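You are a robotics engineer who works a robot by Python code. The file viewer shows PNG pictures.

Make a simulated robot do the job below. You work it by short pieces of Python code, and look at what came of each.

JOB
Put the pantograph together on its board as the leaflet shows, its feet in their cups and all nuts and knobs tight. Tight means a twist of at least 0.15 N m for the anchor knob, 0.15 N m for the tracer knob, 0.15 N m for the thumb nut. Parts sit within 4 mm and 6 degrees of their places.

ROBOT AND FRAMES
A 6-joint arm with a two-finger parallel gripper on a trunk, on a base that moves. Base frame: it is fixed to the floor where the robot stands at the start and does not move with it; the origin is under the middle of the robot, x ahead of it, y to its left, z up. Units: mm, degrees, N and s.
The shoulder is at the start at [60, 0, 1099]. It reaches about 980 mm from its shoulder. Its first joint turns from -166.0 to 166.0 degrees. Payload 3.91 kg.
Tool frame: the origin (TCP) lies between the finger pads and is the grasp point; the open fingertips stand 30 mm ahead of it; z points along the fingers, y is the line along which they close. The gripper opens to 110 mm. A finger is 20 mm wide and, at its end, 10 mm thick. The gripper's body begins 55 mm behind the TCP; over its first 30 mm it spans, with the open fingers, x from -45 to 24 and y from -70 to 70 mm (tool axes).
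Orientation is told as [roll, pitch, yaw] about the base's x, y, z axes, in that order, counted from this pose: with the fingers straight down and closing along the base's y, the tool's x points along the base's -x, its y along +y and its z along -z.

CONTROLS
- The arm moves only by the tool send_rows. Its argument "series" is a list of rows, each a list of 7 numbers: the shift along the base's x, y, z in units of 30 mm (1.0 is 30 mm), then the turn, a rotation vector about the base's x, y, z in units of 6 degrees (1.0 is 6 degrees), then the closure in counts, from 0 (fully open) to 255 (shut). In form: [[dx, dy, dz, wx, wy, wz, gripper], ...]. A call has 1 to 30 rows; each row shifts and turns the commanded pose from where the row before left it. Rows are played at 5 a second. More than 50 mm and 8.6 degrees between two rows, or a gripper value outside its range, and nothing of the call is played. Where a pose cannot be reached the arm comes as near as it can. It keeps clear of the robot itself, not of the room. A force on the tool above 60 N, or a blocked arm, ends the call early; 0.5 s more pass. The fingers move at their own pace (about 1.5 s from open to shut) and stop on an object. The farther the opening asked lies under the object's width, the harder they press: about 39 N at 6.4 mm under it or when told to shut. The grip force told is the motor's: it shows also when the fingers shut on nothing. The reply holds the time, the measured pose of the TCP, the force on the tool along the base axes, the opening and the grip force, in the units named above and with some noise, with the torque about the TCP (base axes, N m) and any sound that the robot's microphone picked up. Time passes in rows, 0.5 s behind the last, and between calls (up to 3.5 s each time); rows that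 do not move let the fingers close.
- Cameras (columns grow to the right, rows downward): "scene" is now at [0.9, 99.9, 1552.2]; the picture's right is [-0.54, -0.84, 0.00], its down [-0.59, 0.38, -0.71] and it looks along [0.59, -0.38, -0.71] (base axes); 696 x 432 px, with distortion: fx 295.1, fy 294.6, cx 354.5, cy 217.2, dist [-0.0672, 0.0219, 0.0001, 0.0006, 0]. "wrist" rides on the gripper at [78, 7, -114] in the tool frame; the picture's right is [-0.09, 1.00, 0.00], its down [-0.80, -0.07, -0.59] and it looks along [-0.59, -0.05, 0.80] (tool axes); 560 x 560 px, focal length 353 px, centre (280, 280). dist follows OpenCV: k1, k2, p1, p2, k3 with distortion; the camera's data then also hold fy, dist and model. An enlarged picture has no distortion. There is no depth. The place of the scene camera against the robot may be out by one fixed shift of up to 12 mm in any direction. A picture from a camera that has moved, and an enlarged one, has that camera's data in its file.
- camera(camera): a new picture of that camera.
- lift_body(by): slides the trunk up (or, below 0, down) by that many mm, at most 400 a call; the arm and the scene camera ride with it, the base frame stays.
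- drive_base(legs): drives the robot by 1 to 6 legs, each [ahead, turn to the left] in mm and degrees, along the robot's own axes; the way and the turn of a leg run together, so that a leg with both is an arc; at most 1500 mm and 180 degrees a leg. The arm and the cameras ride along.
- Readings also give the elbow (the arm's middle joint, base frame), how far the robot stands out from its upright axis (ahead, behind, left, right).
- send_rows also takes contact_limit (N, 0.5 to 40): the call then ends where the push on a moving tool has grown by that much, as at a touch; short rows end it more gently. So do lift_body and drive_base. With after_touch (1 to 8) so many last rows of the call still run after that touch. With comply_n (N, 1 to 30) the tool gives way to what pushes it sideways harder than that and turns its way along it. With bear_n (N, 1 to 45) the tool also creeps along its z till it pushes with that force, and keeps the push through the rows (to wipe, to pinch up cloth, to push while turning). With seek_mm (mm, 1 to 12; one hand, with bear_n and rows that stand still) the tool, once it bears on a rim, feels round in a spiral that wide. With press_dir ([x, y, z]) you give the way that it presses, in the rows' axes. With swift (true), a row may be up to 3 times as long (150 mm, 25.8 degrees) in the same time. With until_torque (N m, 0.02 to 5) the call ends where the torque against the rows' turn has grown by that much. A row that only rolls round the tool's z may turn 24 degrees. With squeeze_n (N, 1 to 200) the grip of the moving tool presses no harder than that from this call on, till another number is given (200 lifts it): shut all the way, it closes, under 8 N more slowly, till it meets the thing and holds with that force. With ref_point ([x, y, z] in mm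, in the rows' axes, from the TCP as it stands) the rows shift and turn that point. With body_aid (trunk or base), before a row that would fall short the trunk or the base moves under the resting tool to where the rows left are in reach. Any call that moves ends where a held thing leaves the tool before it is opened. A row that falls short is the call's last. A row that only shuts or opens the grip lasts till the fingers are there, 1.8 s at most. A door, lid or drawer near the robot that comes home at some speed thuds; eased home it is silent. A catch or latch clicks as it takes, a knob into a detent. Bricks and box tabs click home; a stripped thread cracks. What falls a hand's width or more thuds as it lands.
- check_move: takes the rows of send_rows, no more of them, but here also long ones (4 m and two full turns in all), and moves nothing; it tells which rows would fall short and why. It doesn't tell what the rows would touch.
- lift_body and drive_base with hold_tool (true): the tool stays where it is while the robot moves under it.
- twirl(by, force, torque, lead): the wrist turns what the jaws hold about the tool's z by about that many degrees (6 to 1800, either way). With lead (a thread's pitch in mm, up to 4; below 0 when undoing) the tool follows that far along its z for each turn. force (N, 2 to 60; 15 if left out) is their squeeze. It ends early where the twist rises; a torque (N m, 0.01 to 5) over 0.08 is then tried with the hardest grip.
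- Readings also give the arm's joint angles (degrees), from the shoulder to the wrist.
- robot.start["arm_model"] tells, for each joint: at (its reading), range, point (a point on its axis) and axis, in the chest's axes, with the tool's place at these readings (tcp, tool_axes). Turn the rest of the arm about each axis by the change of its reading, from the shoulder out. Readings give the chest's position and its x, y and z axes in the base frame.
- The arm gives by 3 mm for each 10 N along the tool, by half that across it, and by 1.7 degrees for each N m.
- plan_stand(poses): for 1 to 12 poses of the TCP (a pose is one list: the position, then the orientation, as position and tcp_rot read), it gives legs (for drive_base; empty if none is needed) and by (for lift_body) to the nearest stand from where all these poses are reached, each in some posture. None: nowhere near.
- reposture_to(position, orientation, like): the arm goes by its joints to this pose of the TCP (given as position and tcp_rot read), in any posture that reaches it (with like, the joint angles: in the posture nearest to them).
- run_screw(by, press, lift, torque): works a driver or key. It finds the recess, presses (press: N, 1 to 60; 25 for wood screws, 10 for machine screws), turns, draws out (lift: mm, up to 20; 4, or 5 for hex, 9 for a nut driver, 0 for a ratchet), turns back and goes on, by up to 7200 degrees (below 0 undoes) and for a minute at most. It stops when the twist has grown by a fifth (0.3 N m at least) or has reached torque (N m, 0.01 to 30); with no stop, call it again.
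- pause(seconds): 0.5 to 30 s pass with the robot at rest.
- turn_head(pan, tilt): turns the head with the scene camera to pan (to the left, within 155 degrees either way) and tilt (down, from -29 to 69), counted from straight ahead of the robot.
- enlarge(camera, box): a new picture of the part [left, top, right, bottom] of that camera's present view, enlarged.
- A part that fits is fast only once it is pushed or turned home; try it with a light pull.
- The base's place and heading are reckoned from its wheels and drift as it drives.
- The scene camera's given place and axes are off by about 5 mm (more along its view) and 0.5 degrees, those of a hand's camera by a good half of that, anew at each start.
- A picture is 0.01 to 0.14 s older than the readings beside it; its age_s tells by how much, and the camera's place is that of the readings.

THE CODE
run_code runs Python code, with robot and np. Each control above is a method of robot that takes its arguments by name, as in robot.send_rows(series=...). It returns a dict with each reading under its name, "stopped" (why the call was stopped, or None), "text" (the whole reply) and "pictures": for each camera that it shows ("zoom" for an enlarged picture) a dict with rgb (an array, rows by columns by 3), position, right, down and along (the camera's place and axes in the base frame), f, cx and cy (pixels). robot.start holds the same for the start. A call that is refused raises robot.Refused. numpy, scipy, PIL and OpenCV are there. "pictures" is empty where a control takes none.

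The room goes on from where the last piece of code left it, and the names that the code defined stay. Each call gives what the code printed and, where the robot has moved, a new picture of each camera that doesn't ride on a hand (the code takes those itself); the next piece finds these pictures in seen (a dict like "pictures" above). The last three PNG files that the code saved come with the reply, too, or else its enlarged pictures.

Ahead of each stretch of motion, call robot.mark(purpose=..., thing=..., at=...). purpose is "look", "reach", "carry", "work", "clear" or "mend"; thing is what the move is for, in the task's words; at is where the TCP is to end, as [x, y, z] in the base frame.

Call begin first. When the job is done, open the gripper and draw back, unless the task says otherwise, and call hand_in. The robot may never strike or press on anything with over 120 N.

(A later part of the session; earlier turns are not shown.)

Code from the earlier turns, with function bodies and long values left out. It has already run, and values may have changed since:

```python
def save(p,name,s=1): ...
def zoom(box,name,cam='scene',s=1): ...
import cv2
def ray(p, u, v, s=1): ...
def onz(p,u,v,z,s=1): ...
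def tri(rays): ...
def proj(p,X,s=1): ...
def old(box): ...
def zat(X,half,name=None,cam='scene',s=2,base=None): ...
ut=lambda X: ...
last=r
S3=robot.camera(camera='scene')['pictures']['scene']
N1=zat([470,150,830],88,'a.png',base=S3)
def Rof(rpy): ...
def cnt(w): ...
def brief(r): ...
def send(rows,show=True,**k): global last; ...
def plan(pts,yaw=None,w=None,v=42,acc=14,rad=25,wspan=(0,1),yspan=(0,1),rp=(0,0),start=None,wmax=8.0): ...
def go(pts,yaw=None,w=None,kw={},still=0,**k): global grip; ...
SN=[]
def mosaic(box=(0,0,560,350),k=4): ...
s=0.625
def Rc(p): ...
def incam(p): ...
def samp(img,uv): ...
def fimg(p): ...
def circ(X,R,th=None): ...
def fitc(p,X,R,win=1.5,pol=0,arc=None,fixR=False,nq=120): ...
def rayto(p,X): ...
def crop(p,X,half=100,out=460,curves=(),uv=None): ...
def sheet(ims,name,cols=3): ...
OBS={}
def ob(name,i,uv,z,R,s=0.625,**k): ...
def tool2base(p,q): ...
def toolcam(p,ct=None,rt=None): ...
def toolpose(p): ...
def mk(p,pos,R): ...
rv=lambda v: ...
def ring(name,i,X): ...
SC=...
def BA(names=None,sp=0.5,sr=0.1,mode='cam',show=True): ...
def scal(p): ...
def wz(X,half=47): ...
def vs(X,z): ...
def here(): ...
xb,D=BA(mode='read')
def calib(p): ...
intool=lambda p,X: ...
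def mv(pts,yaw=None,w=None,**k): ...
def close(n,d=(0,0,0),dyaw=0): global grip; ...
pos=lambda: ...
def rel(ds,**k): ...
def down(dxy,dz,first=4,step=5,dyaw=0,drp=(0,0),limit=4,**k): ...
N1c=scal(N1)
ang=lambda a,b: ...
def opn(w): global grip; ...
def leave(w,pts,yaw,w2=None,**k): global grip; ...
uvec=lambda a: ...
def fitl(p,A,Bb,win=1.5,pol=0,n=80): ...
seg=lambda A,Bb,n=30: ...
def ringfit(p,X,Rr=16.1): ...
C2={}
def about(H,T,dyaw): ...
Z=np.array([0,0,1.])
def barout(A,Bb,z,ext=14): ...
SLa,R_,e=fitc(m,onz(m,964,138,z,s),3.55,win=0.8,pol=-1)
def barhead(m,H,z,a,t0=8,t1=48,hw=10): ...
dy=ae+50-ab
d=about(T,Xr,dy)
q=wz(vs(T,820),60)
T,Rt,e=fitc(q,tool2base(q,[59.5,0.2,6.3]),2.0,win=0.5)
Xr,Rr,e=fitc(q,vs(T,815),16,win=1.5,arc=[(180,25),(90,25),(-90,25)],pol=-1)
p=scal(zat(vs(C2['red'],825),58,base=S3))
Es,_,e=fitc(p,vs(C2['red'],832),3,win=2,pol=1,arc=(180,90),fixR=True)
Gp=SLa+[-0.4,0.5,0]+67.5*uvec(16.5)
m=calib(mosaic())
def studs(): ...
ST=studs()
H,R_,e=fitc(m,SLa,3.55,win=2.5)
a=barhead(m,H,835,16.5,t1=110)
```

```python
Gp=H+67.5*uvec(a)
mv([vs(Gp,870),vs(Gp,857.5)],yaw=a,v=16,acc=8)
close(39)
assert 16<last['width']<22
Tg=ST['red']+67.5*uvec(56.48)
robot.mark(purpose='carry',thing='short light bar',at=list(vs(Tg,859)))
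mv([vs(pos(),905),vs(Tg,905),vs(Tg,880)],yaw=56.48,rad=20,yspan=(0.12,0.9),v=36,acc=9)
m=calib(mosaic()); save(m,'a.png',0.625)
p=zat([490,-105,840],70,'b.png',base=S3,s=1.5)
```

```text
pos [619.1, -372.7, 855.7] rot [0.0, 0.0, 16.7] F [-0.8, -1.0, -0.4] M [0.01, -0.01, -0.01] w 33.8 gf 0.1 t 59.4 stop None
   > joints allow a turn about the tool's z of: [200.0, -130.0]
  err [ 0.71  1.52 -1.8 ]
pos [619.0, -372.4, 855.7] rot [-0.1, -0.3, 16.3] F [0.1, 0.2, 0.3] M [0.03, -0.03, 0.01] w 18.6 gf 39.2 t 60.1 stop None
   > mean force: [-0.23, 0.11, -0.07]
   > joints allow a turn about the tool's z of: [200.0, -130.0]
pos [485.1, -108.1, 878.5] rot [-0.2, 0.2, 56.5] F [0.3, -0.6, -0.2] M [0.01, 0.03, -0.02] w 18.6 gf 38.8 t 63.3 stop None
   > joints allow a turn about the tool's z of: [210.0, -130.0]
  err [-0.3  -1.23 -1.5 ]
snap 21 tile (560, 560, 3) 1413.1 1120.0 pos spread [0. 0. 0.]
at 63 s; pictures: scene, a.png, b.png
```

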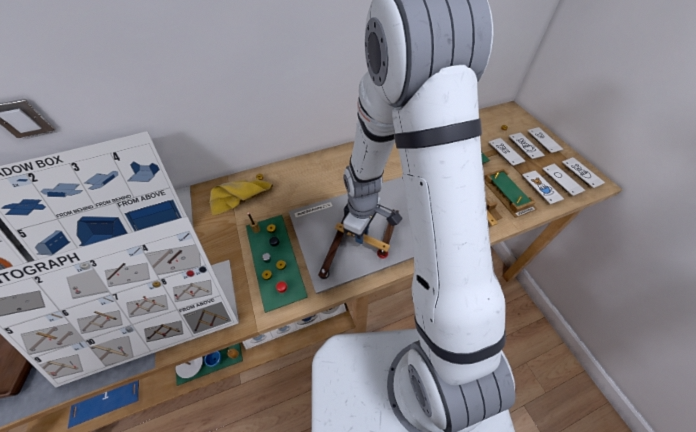

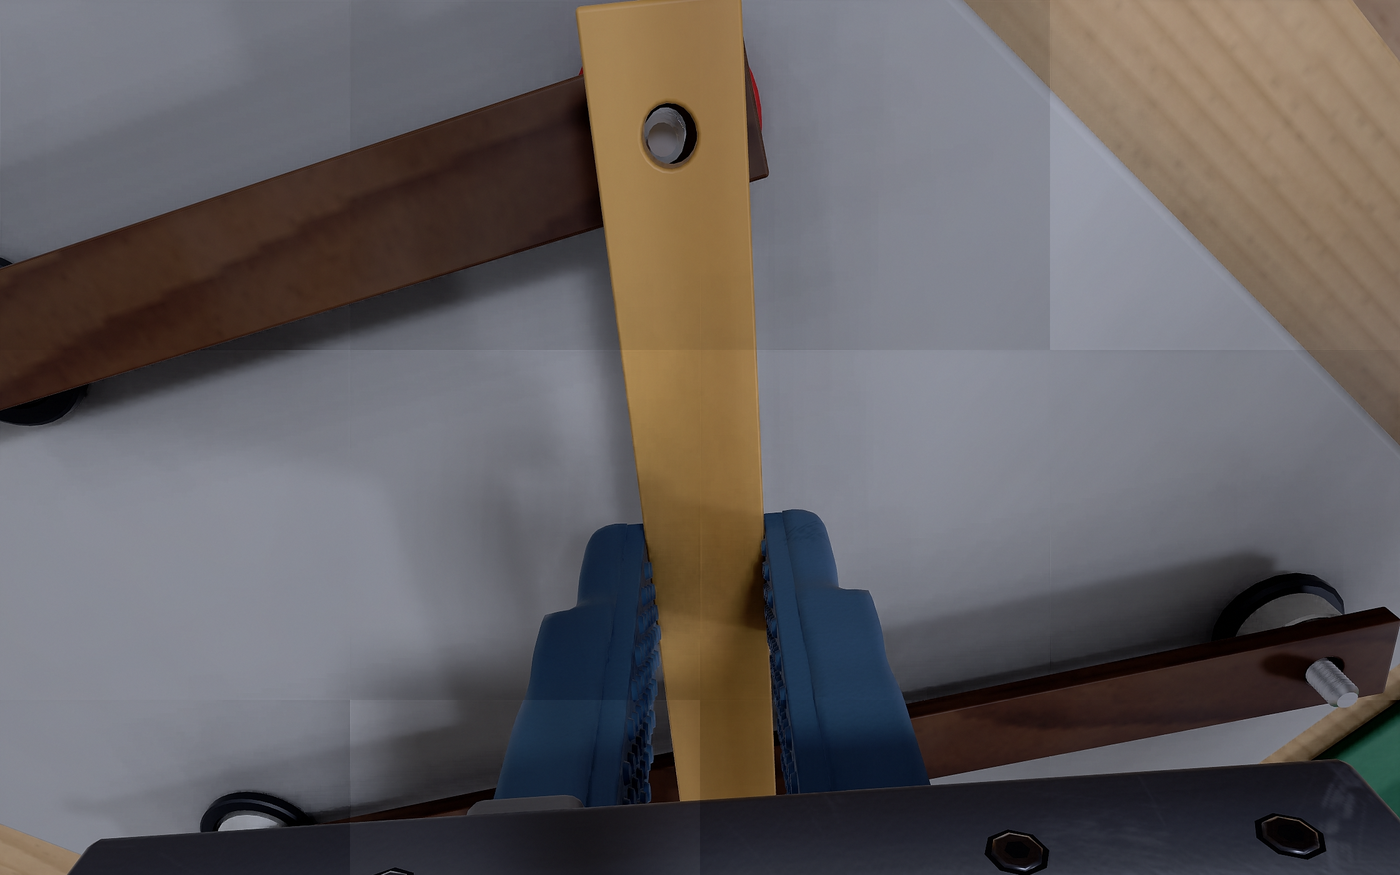

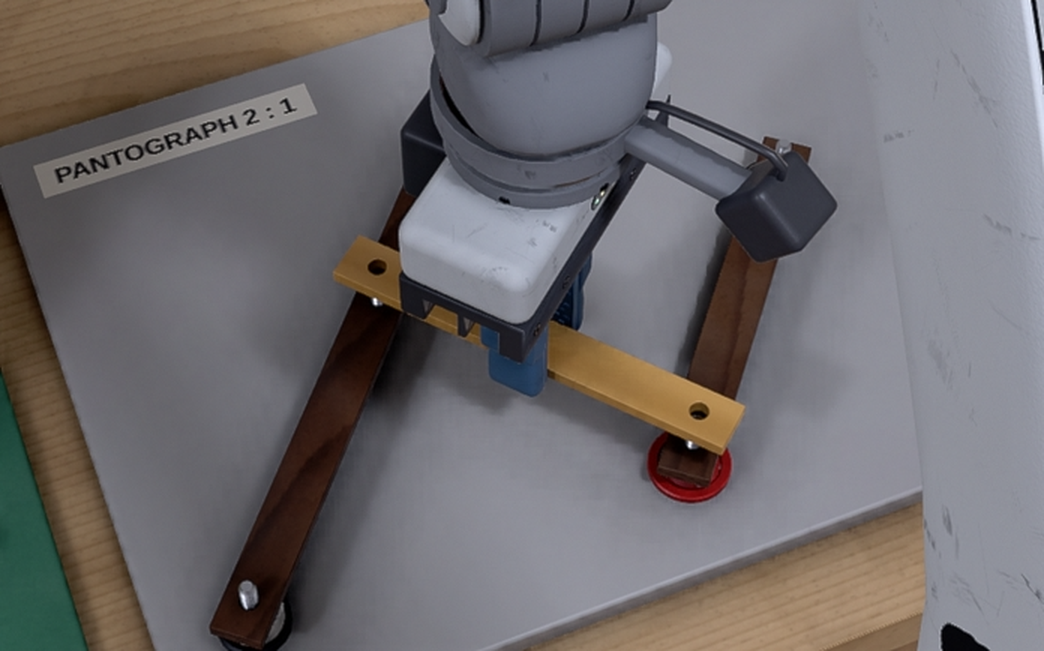

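```python
z=m['P'][2]-21.5
q=wz(tool2base(m,[67,0,22]))
H,RH,e=fitc(q,onz(m,670,134,z-1,s),3.55,win=0.5,pol=-1); print('hole',H,RH,e,intool(q,H))
T,Rt,e=fitc(q,onz(m,661,140,847.3,s),2.0,win=0.4,fixR=True); print('tip',T,Rt,e)
T3,Rt3,e=fitc(q,vs(T,846.3),3.0,win=0.5,fixR=True,arc=(70,60),pol=1); print('shaft',T3,Rt3,e)
ab=barhead(m,H,z,56.5,t1=54)
l=fitl(m,onz(m,975,10,812,s),onz(m,1390,436,812,s),win=2.5); print(ang(*l[:2]),l[2])
p=scal(zat([490,-105,840],58,base=S3))
Ha,Ra,e=fitc(p,vs(H,z),3.8,win=1.5,pol=-1); Hb,Rb,e2=fitc(p,vs(H,z)+135*uvec(ab),3.8,win=1.5,pol=-1); print(Ha,Ra,e,Hb,Rb,e2,ang(Ha,Hb),Ha-ST['red'],Hb-ST['mid'])
sheet([crop(q,H,100,curves=[circ(H,RH),circ(T,Rt),circ(T3,3)]),crop(p,Ha,30,curves=[circ(Ha,Ra)[::3]]),crop(p,Hb,30,curves=[circ(Hb,Rb)[::3]])],'a.png')
```

```text
hole [ 447.55 -164.39  856.  ] 3.39 0.054 [67.59  0.32 22.74]
tip [ 449.41 -164.31  847.3 ] 2.0 0.023
shaft [ 449.19 -164.31  846.3 ] 3.0 0.059
 edge 56.34 9.95 9.82 0.007
 edge 56.4 -10.07 -10.15 0.049
(120.88, 106.51) 0.006
[ 446.77 -163.05  857.  ] 3.52 0.055 [520.72 -50.68 857.  ] 3.4 0.045 (134.53, 56.65) [-1.36  0.1  25.3 ] [-2.04 -0.24 25.3 ]
at 63 s; pictures: a.png
```

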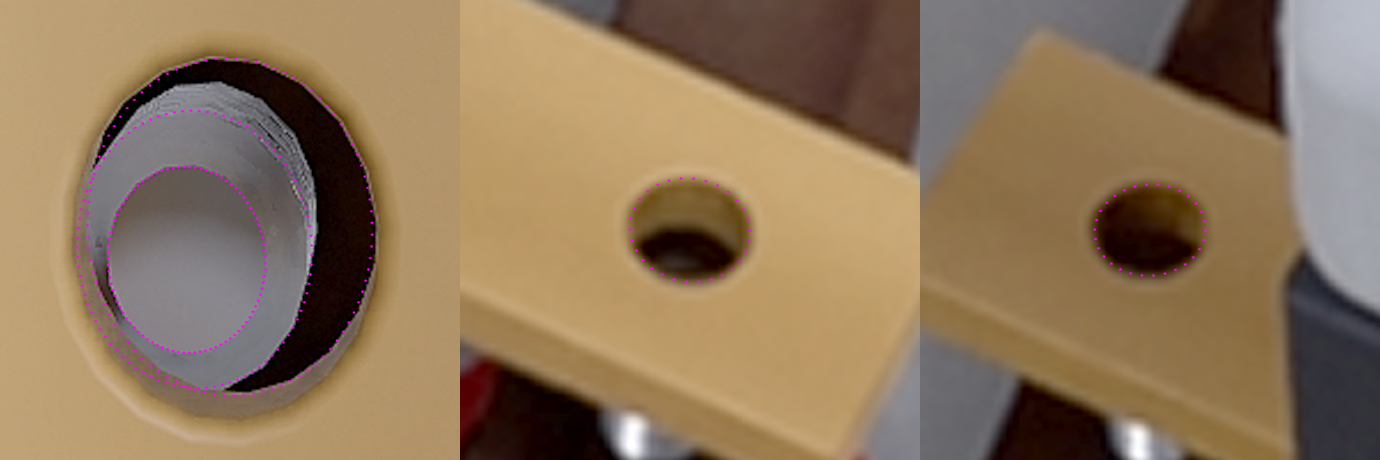

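```python
down((1.7,0.05),23,first=1.0,limit=5,step=4)
q=wz(tool2base(dict(tcp=pos(),rot=last['tcp_rot']),[67,0,22]),60)
p=scal(zat([490,-105,840],58,base=S3))
for k in ('red','mid'):
    Es,_,e=fitc(p,vs(ST[k],836.7),3.3,win=1.5,pol=1,arc=(180,90),fixR=True); print(Es,e,tri([rayto(p,Es),(ST[k],Z)]))
sheet([cv2.resize(q['rgb'],(460,460)),crop(p,ST['red'],70),crop(p,ST['mid'],70)],'a.png')
```

```text
pos [486.4, -108.6, 859.9] rot [-0.2, -0.1, 56.7] F [-0.2, -0.3, 1.4] M [-0.04, 0.01, 0.03] w 18.6 gf 38.5 t 65.6 stop stopped in row 8: the force on the tool changed by as much as was asked; the commanded pose now lies on the row's line, as far along as the tool got
   > joints allow a turn about the tool's z of: [210.0, -130.0]
   > stopped in row 8: the force on the tool changed by as much as was asked; the commanded pose now lies on the row's line, as far along as the tool got
[ 449.7  -162.96  836.7 ] 0.073 (array([ 448.21, -162.85,  839.2 ]), [0.3, 0.3])
[524.09 -50.23 836.7 ] 0.122 (array([522.77, -50.34, 838.67]), [0.1, 0.1])
at 66 s; pictures: scene, a.png
```

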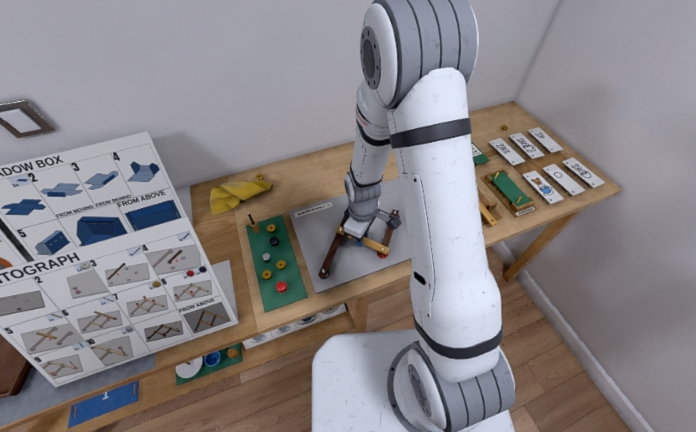

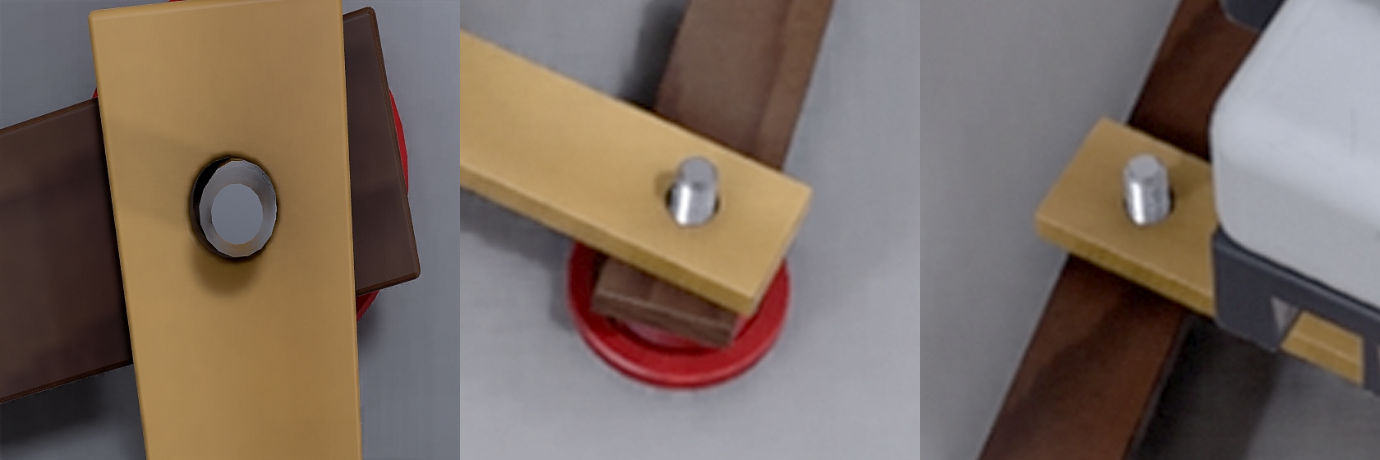

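```python
robot.mark(purpose='clear',thing='short light bar',at=list(vs(pos(),900)))
send(opn(34),show=False)
Gp=np.array([515.9,-503.3,835])+74*uvec(16.4)
robot.mark(purpose='reach',thing='long light bar',at=list(vs(Gp,857)))
mv([vs(pos(),910),vs(Gp,910),vs(Gp,882)],yaw=16.4,rad=25,yspan=(0.1,0.95))
m=calib(mosaic()); save(m,'a.png',0.4)
def tips(keys=('mid','r1','r2','red'),name='b.png'):
    out={}; ims=[]
    for k in keys:
        X=ST[k]; p=scal(zat(vs(X,830),58,base=S3)); Es,_,e=fitc(p,vs(X,837.7 if k in UP else 831.7),3,win=2,pol=1,arc=(180,90),fixR=True); out[k]=Es; print(k,Es,Es-X,e); ims.append(crop(p,vs(X,828),65,out=340))
    sheet(ims,name,4); return out
UP=['mid','red']; S_=tips(); print(ang(S_['r1'],S_['r2']))
H,R_,e=fitc(m,[515.9,-503.3,835],3.55,win=2.5); print('LL',H,R_,e,intool(m,H)); a=barhead(m,H,835,16.4,t1=110)
```

```text
pos [586.7, -483.6, 883.0] rot [0.0, 0.5, 16.5] F [0.0, -0.4, 0.2] M [-0.04, 0.04, -0.02] w 33.6 gf 0.1 t 69.5 stop None
   > joints allow a turn about the tool's z of: [220.0, -120.0]
  err [-0.19 -1.19  1.  ]
snap 24 tile (560, 560, 3) 1413.1 1120.0 pos spread [0. 0. 0.]
mid [522.92 -50.26 837.7 ] [0.15 0.18 6.  ] 0.113
r1 [ 647.17 -104.62  831.7 ] [0.63 0.   0.  ] 0.158
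r2 [ 572.42 -217.51  831.7 ] [0.14 0.02 0.  ] 0.101
red [ 448.59 -163.24  837.7 ] [ 0.47 -0.1   6.  ] 0.078
(135.39, -123.51)
LL [ 516.2  -504.82  835.  ] 3.58 0.032 [73.2  -0.32 48.64]
 edge 16.65 9.94 10.39 0.013
 edge 16.61 -9.9 -9.53 0.017
at 69 s; pictures: scene, a.png, b.png
```

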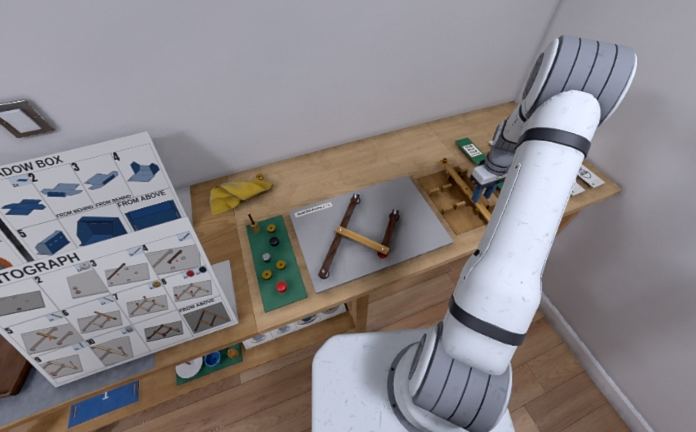

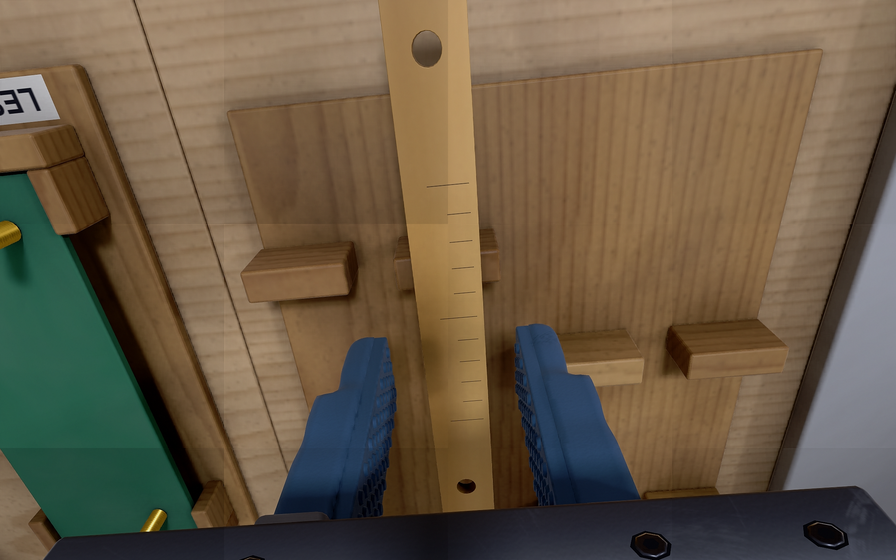

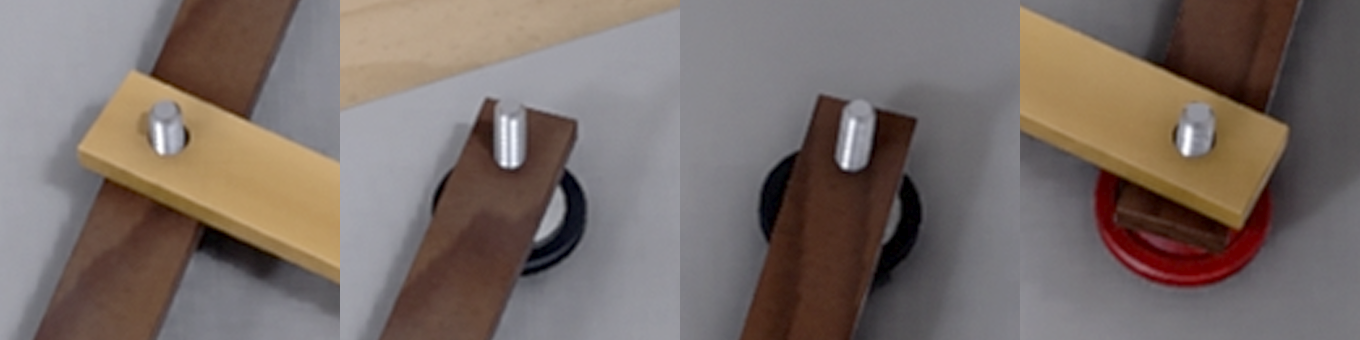

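```python
Gp=H+74*uvec(a)
mv([vs(Gp,870),vs(Gp,857.5)],yaw=a,v=16,acc=8)
close(39)
assert 16<last['width']<22
Tg=ST['r1']+74*uvec(-123.4)
robot.mark(purpose='carry',thing='long light bar',at=list(vs(Tg,859)))
rows=plan([vs(pos(),920),vs(Tg,920),vs(Tg,881)],yaw=-123.4,rad=20,yspan=(0.13,0.92),v=36,acc=14)
print(len(rows),robot.check_move(series=[[float(x) for x in r_] for r_ in rows[:30]])['text'])
mv([vs(pos(),920),vs(Tg,920),vs(Tg,881)],yaw=-123.4,rad=20,yspan=(0.13,0.92),v=36,acc=14)
m=calib(mosaic()); save(m,'a.png',0.625)
p=zat([590,-200,840],80,'b.png',base=S3,s=1.5)
```

```text
pos [587.1, -483.2, 858.1] rot [0.2, 0.0, 16.5] F [0.1, -0.5, -0.1] M [0.0, -0.02, -0.04] w 33.6 gf 0.0 t 70.7 stop None
   > joints allow a turn about the tool's z of: [220.0, -120.0]
  err [-0.    0.44  0.6 ]
pos [587.8, -481.8, 858.8] rot [0.2, 0.0, 16.5] F [0.4, 0.0, 0.4] M [0.0, 0.0, 0.05] w 18.9 gf 38.9 t 71.4 stop None
   > mean force: [0.18, 0.37, 0.17]
   > joints allow a turn about the tool's z of: [220.0, -120.0]
25 every row is in reach
pos [607.0, -165.5, 880.4] rot [0.1, 0.0, -123.4] F [-0.6, -0.7, -0.6] M [0.06, -0.04, 0.02] w 18.9 gf 38.9 t 76.7 stop None
   > joints allow a turn about the tool's z of: [40.0, -300.0]
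  err [ 1.19  0.9  -0.6 ]
snap 25 tile (560, 560, 3) 1413.1 1120.0 pos spread [0. 0. 0.]
at 77 s; pictures: scene, a.png, b.png
```

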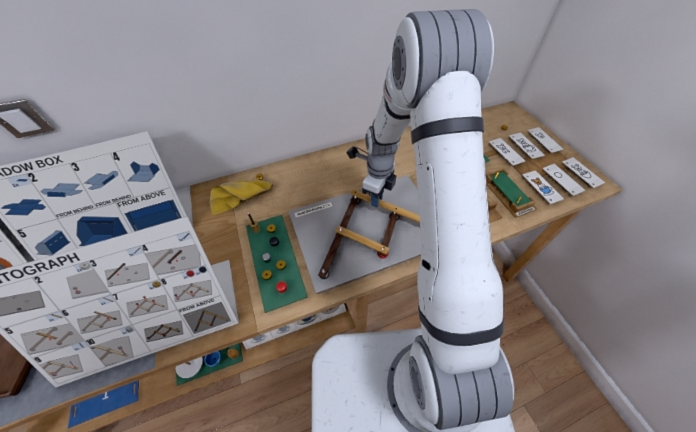

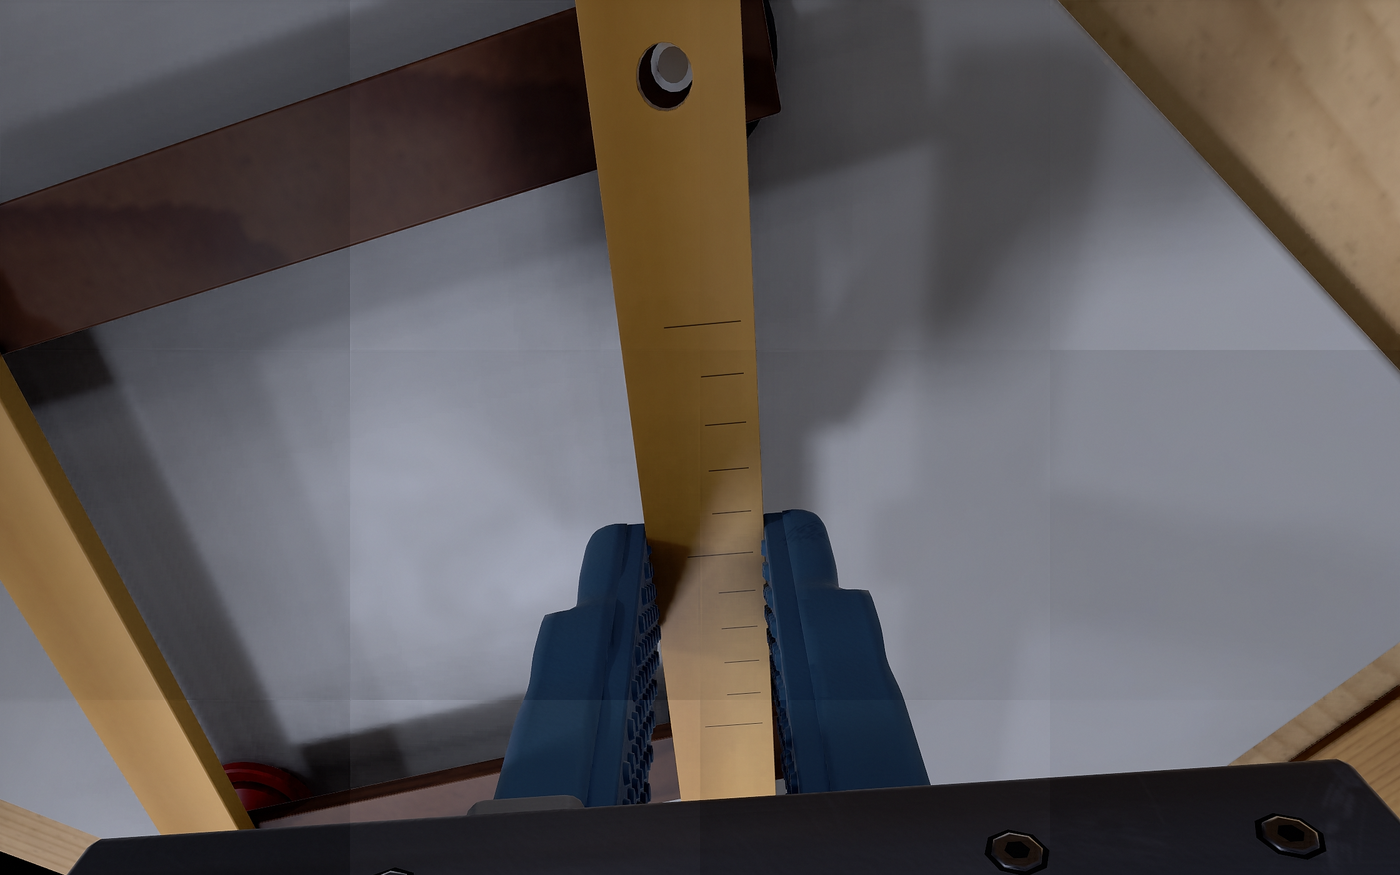

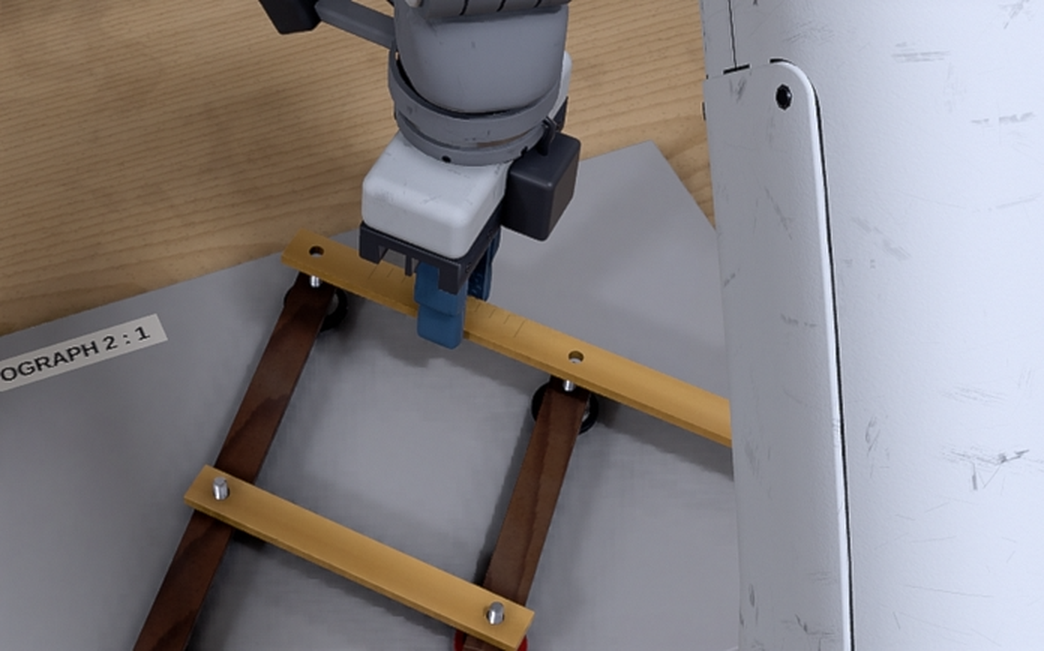

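```python
z=m['P'][2]-22.5
q=wz(tool2base(m,[72,0,22]))
H,RH,e=fitc(q,onz(m,665,75,z-1,s),3.55,win=0.5,pol=-1); print('hole',H,RH,e,intool(q,H))
T,Rt,e=fitc(q,onz(m,672,66,847.3,s),2.0,win=0.4,fixR=True); print('tip',T,Rt,e)
ab=barhead(m,H,z,-123.4,t1=58)
l=fitl(m,onz(m,1068,10,812,s),onz(m,1390,360,812,s),win=2.5); print(ang(*l[:2]),l[2])
l=fitl(m,onz(m,20,197,831.5,s),onz(m,560,13,831.5,s),win=1.5); print(ang(*l[:2]),l[2])
p=scal(zat([605,-165,840],58,base=S3))
Ha,Ra,e=fitc(p,vs(H,z),3.8,win=1.8,pol=-1); Hb,Rb,e2=fitc(p,vs(H,z)+135*uvec(ab),3.8,win=1.8,pol=-1); print(Ha,Ra,e,Hb,Rb,e2,ang(Ha,Hb),Ha-ST['r1'],Hb-ST['r2'])
for k in ('r1','r2'): print(fitc(p,ST[k],3,win=1.5,pol=1,arc=(180,80),fixR=True))
sheet([crop(q,H,100,curves=[circ(H,RH),circ(T,Rt)]),crop(p,Ha-[0,0,10],40,curves=[circ(Ha,Ra)[::3]]),crop(p,Hb-[0,0,10],40,curves=[circ(Hb,Rb)[::3]])],'a.png')
```

```text
hole [ 647.97 -104.1   856.9 ] 3.41 0.016 [73.81  0.36 23.5 ]
tip [ 649.17 -103.77  847.3 ] 2.0 0.028
 edge -123.53 9.83 9.72 0.012
 edge -123.43 -10.11 -10.14 0.011
(95.62, -73.51) 0.004
(92.31, -23.57) 0.004
[ 647.   -105.06  857.9 ] 4.45 0.207 [ 573.98 -217.1   857.9 ] 5.26 0.165 (133.74, -123.09) [ 0.46 -0.44 26.2 ] [ 1.7   0.42 26.2 ]
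(array([ 647.14, -104.84,  831.7 ]), 3.0, 0.088)
(array([ 572.5 , -217.53,  831.7 ]), 3.0, 0.071)
at 77 s; pictures: a.png
```

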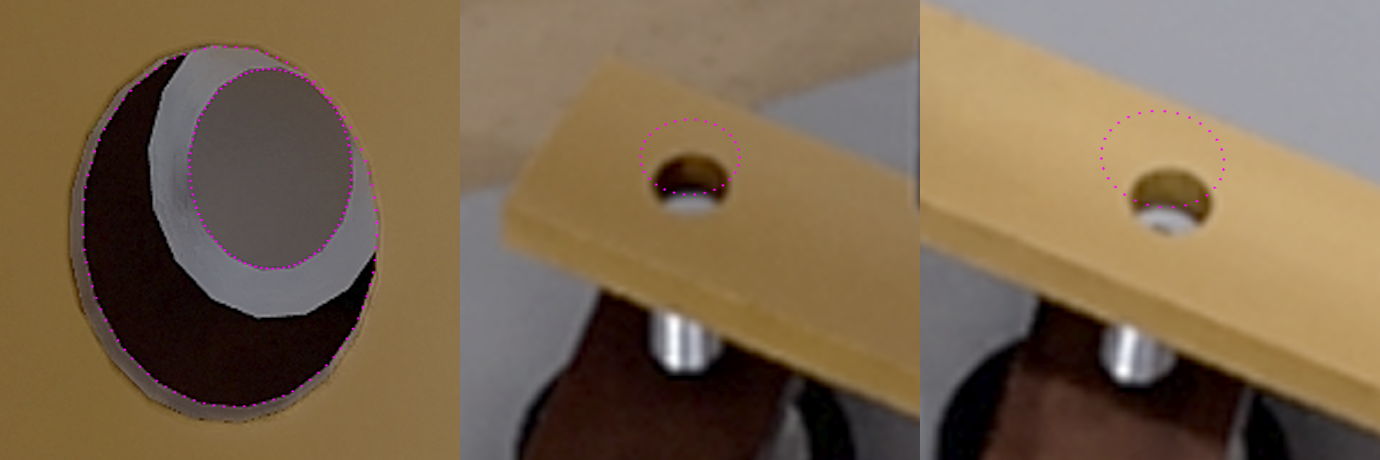

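```python
Ha,Ra,e=fitc(p,Ha+[-3.5,0.8,0],3.6,win=1.5,pol=-1,arc=(0,110)); Hb,Rb,e2=fitc(p,Hb+[-5,0.6,0],3.6,win=1.5,pol=-1,arc=(0,110)); print(Ha,Ra,e,Hb,Rb,e2,ang(Ha,Hb),Ha-ST['r1'],Hb-ST['r2'])
for zz in (856.5,855.5,854.5,853.5):
    print(zz,onz(p,*proj(p,Ha),zz)-(ST['r1']+S_['r1'])/2,onz(p,*proj(p,Hb),zz)-ST['r2'])
```

```text
[ 643.95 -104.95  857.9 ] 3.31 0.044 [ 569.38 -217.06  857.9 ] 3.41 0.037 (134.64, -123.63) [-2.6  -0.33 26.2 ] [-2.91  0.46 26.2 ]
856.5 [-1.79 -0.43 24.8 ] [-1.93  0.14 24.8 ]
855.5 [-0.92 -0.51 23.8 ] [-1.18 -0.1  23.8 ]
854.5 [-0.06 -0.59 22.8 ] [-0.42 -0.34 22.8 ]
853.5 [ 0.8  -0.67 21.8 ] [ 0.33 -0.59 21.8 ]
at 77 s; pictures: none, as the robot has not moved
```

```python
down((1.28,0.22),22,first=1.0,limit=5,step=4,dyaw=0.12)
q=wz(tool2base(dict(tcp=pos(),rot=last['tcp_rot']),[70,0,22]),60)
p=scal(zat([605,-165,840],58,base=S3))
for k in ('r1','r2'):
    Es,_,e=fitc(p,vs(ST[k],838),3.0,win=1.5,pol=1,arc=(180,90),fixR=True); print(Es,e,tri([rayto(p,Es),(ST[k],Z)]))
sheet([cv2.resize(q['rgb'],(460,460)),crop(p,ST['r1'],70),crop(p,ST['r2'],70)],'a.png')
```

```text
pos [604.6, -166.8, 863.2] rot [0.0, 0.0, -123.4] F [0.0, 0.6, 0.4] M [-0.05, 0.03, -0.02] w 18.9 gf 38.5 t 78.8 stop stopped in row 8: the force on the tool changed by as much as was asked; the commanded pose now lies on the row's line, as far along as the tool got
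   > joints allow a turn about the tool's z of: [40.0, -300.0]
   > stopped in row 8: the force on the tool changed by as much as was asked; the commanded pose now lies on the row's line, as far along as the tool got
[ 646.21 -105.02  838.  ] 0.069 (array([ 646.53, -104.83,  837.64]), [0.21, 0.21])
[ 571.87 -217.52  838.  ] 0.054 (array([ 572.27, -217.58,  837.49]), [0.06, 0.06])
at 79 s; pictures: scene, a.png
```

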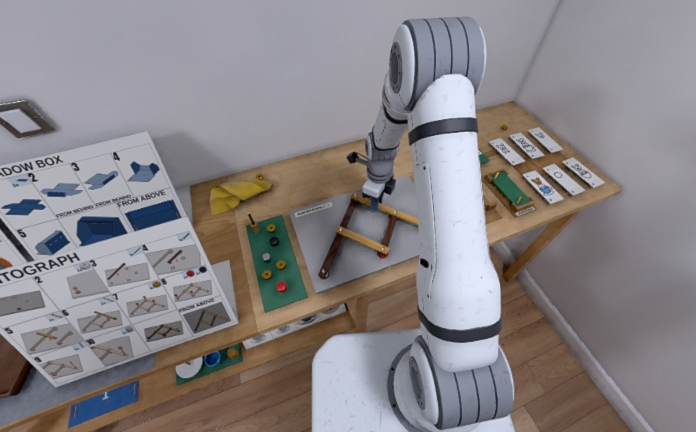

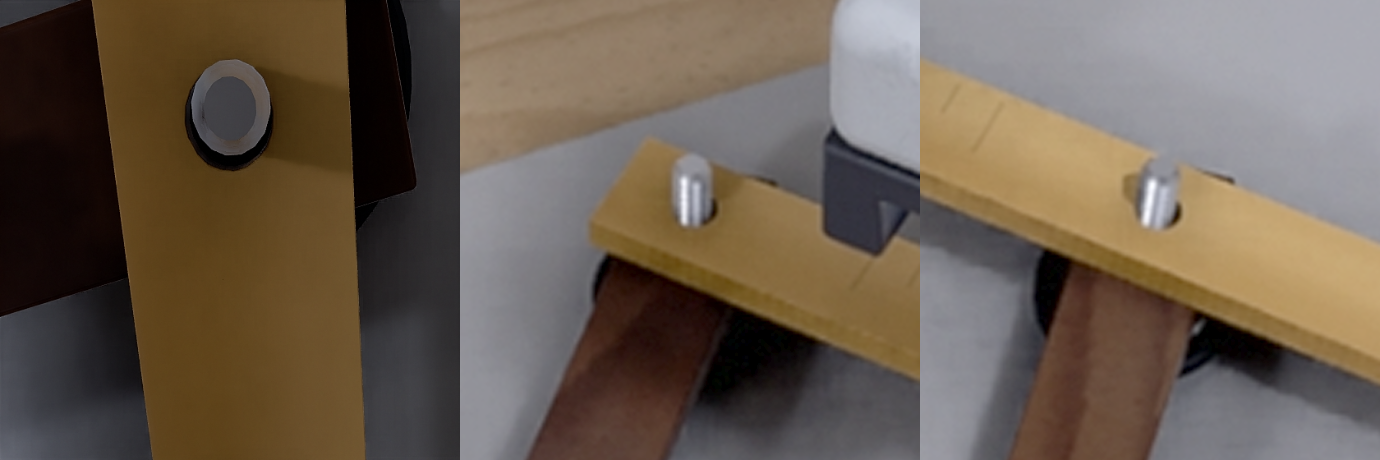

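```python
PT=dict(nut3=(D['nut3'],12.7),nut2=(D['nut2'],12.7),nut1=(D['nut1'],12.7),cap=(D['cap'],11.2),black=(onz(N1c,751,359,827,2),14),redk=(onz(N1c,806,714,830,2),14),pst=(D['pst'],12.5))
print({k:v[0] for k,v in PT.items()})
print('pencil top',tri([ray(N1c,550,147,2),(D['pst'],Z)]))
def clear(k,yaw,w,gone=()):
    c=[]
    for j,(X,R_) in PT.items():
        if j==k or j in gone: continue
        d_=X-PT[k][0]; al=abs(d_@uvec(yaw+90)); ac=abs(d_@uvec(yaw))
        c.append(np.hypot(max(al-(w/2+11),w/2-al,0),max(ac-10,0))-R_)
    return round(min(c),1)
for k,g in [('nut3',()),('nut2',('nut3',)),('nut1',('nut3','nut2')),('black',('nut1','nut2','nut3'))]:
    print(k,[(y,float(clear(k,y,35,g))) for y in range(-120,61,15)])
robot.mark(purpose='clear',thing='long light bar',at=list(vs(pos(),900)))
send(opn(35),show=False)
Gp=D['nut3']
robot.mark(purpose='reach',thing='thumb nut',at=list(vs(Gp,841.5)))
mv([vs(pos(),915),vs(Gp,915),vs(Gp,868)],yaw=-95,rad=25,yspan=(0.12,0.85))
m=calib(mosaic()); save(m,'a.png',0.625)
p=zat([520,-200,835],100,'b.png',base=S3,s=1.5)
```

```text
{'nut3': array([561.47, 155.95, 819.5 ]), 'nut2': array([436.77, 120.33, 819.5 ]), 'nut1': array([409.77, 157.16, 819.5 ]), 'cap': array([462.02, 161.79, 825.84]), 'black': array([510.72, 141.89, 827.  ]), 'redk': array([367.54, 113.14, 830.  ]), 'pst': array([569.72, 204.14, 837.72])}
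pencil top (array([569.59, 204.4 , 887.44]), [0.29, 0.29])
nut3 [(-120, 14.8), (-105, 9.7), (-90, 8.6), (-75, 10.1), (-60, 8.7), (-45, 9.0), (-30, 6.2), (-15, 7.7), (0, 7.2), (15, 6.5), (30, 10.6), (45, 17.4), (60, 14.8)]
nut2 [(-120, 3.0), (-105, 7.2), (-90, 14.1), (-75, 13.2), (-60, 8.2), (-45, 7.5), (-30, 8.8), (-15, 7.2), (0, 6.2), (15, 2.8), (30, 4.2), (45, 3.9), (60, 3.0)]
nut1 [(-120, 13.6), (-105, 11.1), (-90, 12.6), (-75, 12.0), (-60, 11.4), (-45, 15.2), (-30, 17.1), (-15, 17.6), (0, 21.8), (15, 28.3), (30, 26.4), (45, 19.5), (60, 13.6)]
black [(-120, 12.4), (-105, 12.5), (-90, 11.3), (-75, 14.4), (-60, 20.6), (-45, 27.3), (-30, 32.2), (-15, 32.4), (0, 27.5), (15, 20.9), (30, 14.6), (45, 11.3), (60, 12.4)]
pos [563.5, 154.3, 869.0] rot [-0.1, -0.2, -94.7] F [0.4, 0.5, 0.4] M [-0.01, -0.05, 0.01] w 34.8 gf 0.0 t 82.6 stop None
   > joints allow a turn about the tool's z of: [40.0, -300.0]
  err [ 2.03 -1.65  1.  ]
snap 28 tile (560, 560, 3) 1413.1 1120.0 pos spread [0. 0. 0.]
at 83 s; pictures: scene, a.png, b.png
```

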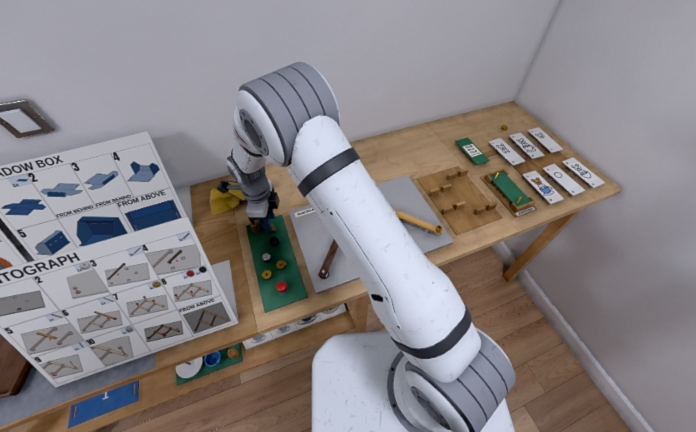

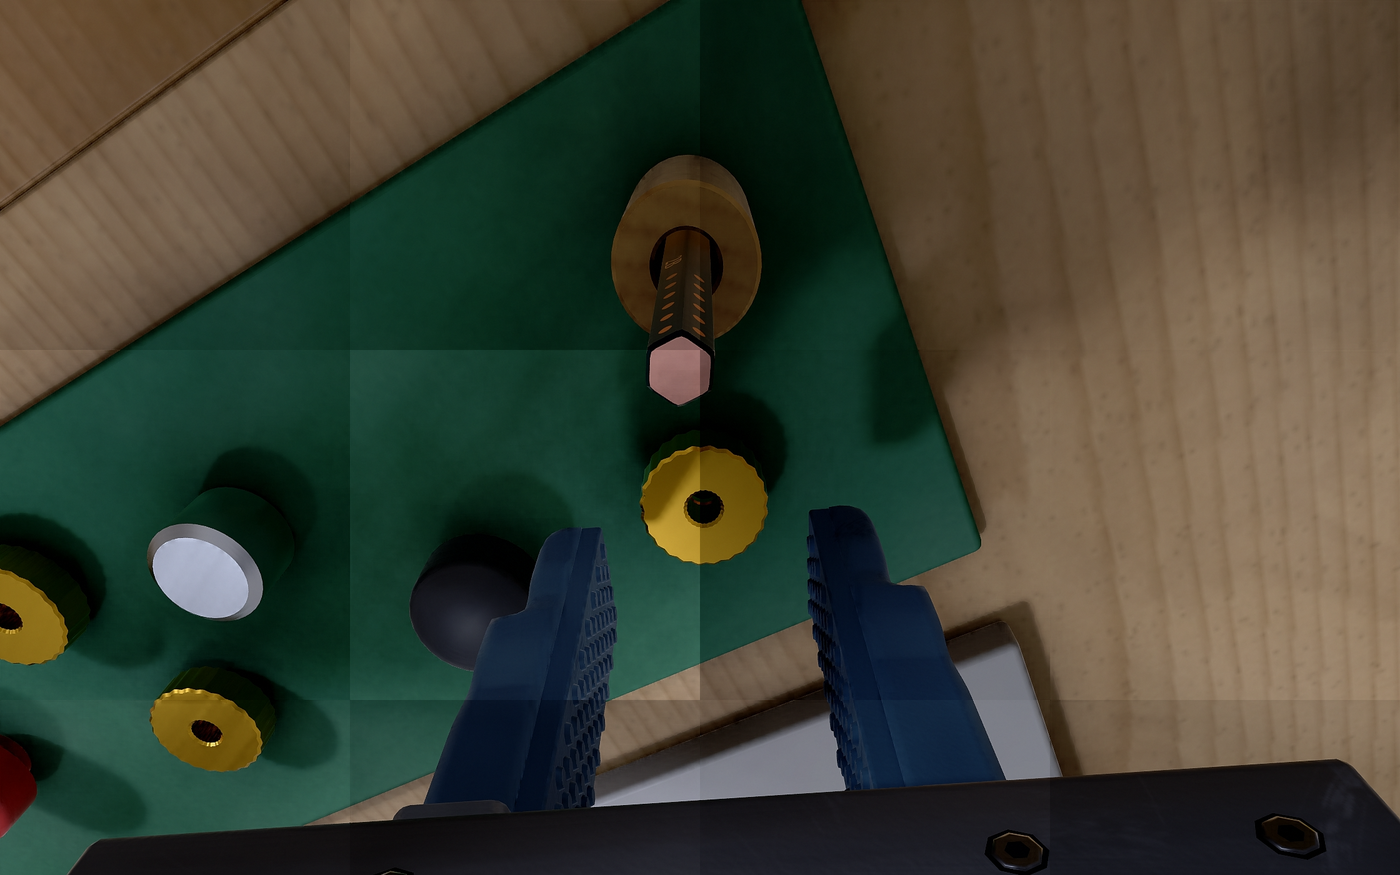

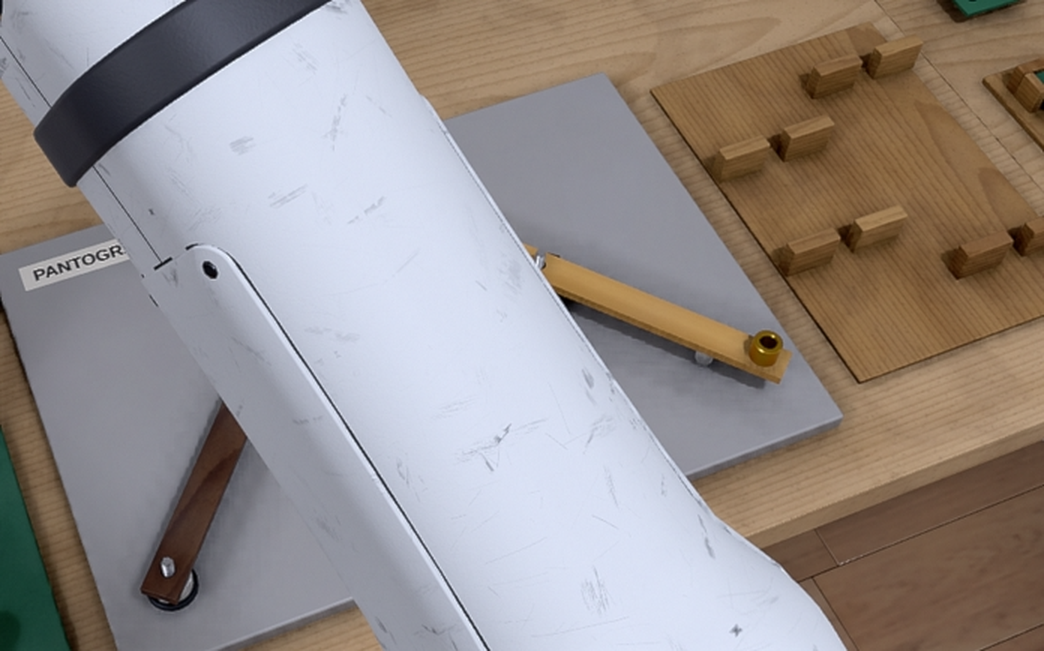

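```python
ims=[]; i=len(SN)-1
ob('nut3',i,(704,506),819.5,12.6);ob('nut2',i,(206,731),819.5,12.6);ob('cap',i,(201,579),825.8,9.1);ob('pst',i,(686,264),837.7,5.2,win=0.8)
ob('pen',i,(680,369),887.4,3.2,win=0.6)
sheet(ims,'a.png',5); ims=[]
SC['pen']=(N1,(550,147))
OBS['red'][13]=(proj(SN[13],ringfit(SN[13],[448.2,-164,814.5])[0]),0)
for k,j,X in [('LL_h1',12,[515.94,-503.83,835.5]),('LD_hole',12,[529.25,-548.52,835.5]),('LL_h1',24,[516.2,-504.82,835])]: OBS[k][j]=(proj(SN[j],X),0)
xb,D2=BA(mode='read',sp=0.7,sr=0.12)
```

```text
nut3 28 [563.16 157.46 819.5 ] 12.43 0.122
nut2 28 [437.37 120.73 819.5 ] 12.57 0.116
cap 28 [461.14 161.73 825.8 ] 9.14 0.015
pst 28 [568.18 204.08 837.7 ] 5.52 0.013
pen 28 [568.11 203.35 887.4 ] 3.3 0.09
cost 24.7 wrist [-2.31 -2.58  0.58 -0.14  0.11  0.05] sd [0.52 0.32 0.67 0.16 0.11 0.07] scene [ 3.6  -3.36  6.57  0.38 -0.21  0.16] finger [ 1.04  9.87 30.  ]
 snap 0 [-0.19 -0.03  0.26 -0.01 -0.   -0.06]
 snap 1 [-0.63 -0.53  0.39  0.    0.    0.03]
 snap 2 [ 0.08  0.86  0.3   0.05 -0.03  0.01]
 snap 7 [ 0.12 -0.24 -0.44 -0.01 -0.01 -0.03]
 snap 12 [ 0.35 -0.4  -0.03 -0.01 -0.01 -0.  ]
 snap 13 [ 0.28  0.12 -0.04  0.01 -0.01  0.02]
 snap 24 [ 0.1   0.83 -0.02  0.02 -0.   -0.02]
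 snap 28 [-0.18 -0.41 -0.5  -0.01 -0.07 -0.08]
  red [ 448.61 -163.75  814.39] [0.6  0.61 1.07]
  r2 [ 572.29 -217.49  814.39] [1.03 0.66 1.08]
  spacer [473.75 122.31 815.75] [0.48 0.43 0.89]
  nut2 [437.16 120.43 818.46] [0.43 0.43 0.81]
  nut1 [410.07 157.46 818.47] [0.46 0.47 0.82]
  nut3 [562.94 156.63 818.43] [0.54 0.49 0.81]
  cap [462.02 161.98 826.21] [0.45 0.46 0.82]
  anchor [399.11   3.16 816.62] [0.46 0.49 0.94]
  c3 [ 472.02 -377.21  809.48] [2.09 2.1  3.99]
  LL_h1 [ 516.45 -503.84  833.91] [0.58 0.56 1.33]
  LD_hole [ 529.79 -548.89  833.69] [0.62 0.64 1.64]
  pst [568.28 203.99 839.69] [0.56 0.53 0.89]
  pen [568.18 203.84 889.98] [0.57 0.56 0.97]
at 83 s; pictures: a.png
```

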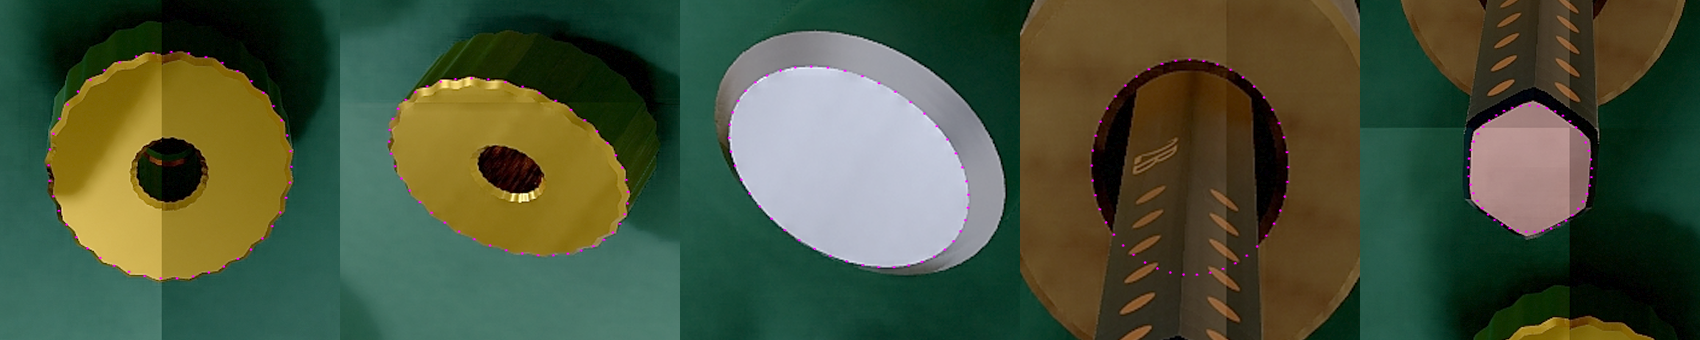

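```python
CAL=xb[:6].copy()
for p in SN: calib(p)
X,R_,e=fitc(m,vs(D2['nut3'],818.8),12.5); print(X,R_,intool(m,X))
mv([vs(X,858),vs(X,841.3)],yaw=-95,v=16,acc=8)
close(20)
assert 21<last['width']<27
robot.mark(purpose='carry',thing='thumb nut',at=list(vs(ST['r1'],880)))
mv([vs(pos(),905),vs(ST['r1'],925)+[-15,45,0],vs(ST['r1'],914)],yaw=0,rad=25,yspan=(0.22,1.0),v=36,acc=12)
q=wz(vs(ST['r1'],862),62); save(q,'a.png',2)
p=zat(vs(ST['r1'],865),58,'b.png',base=S3,s=1.5)
```

```text
[563.12 157.07 818.8 ] 12.47 [ 2.91 -0.52 50.19]
pos [561.4, 157.9, 840.9] rot [0.0, -0.1, -95.2] F [-0.2, 0.1, -0.2] M [-0.01, -0.02, 0.0] w 34.8 gf 0.0 t 83.8 stop None
   > joints allow a turn about the tool's z of: [40.0, -300.0]
  err [-1.72  0.83 -0.4 ]
pos [561.7, 158.1, 841.4] rot [0.0, -0.1, -95.2] F [-0.9, -0.3, 0.8] M [-0.01, -0.02, -0.03] w 24.2 gf 19.3 t 84.9 stop None
   > mean force: [-0.2, 0.01, 0.64]
   > joints allow a turn about the tool's z of: [40.0, -300.0]
pos [645.6, -106.8, 912.2] rot [-0.1, 0.4, -0.1] F [0.7, 0.1, -0.6] M [0.04, 0.03, -0.02] w 24.1 gf 18.7 t 89.1 stop None
   > joints allow a turn about the tool's z of: [160.0, -180.0]
  err [-0.95 -2.18 -1.8 ]
at 89 s; pictures: scene, a.png, b.png
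```

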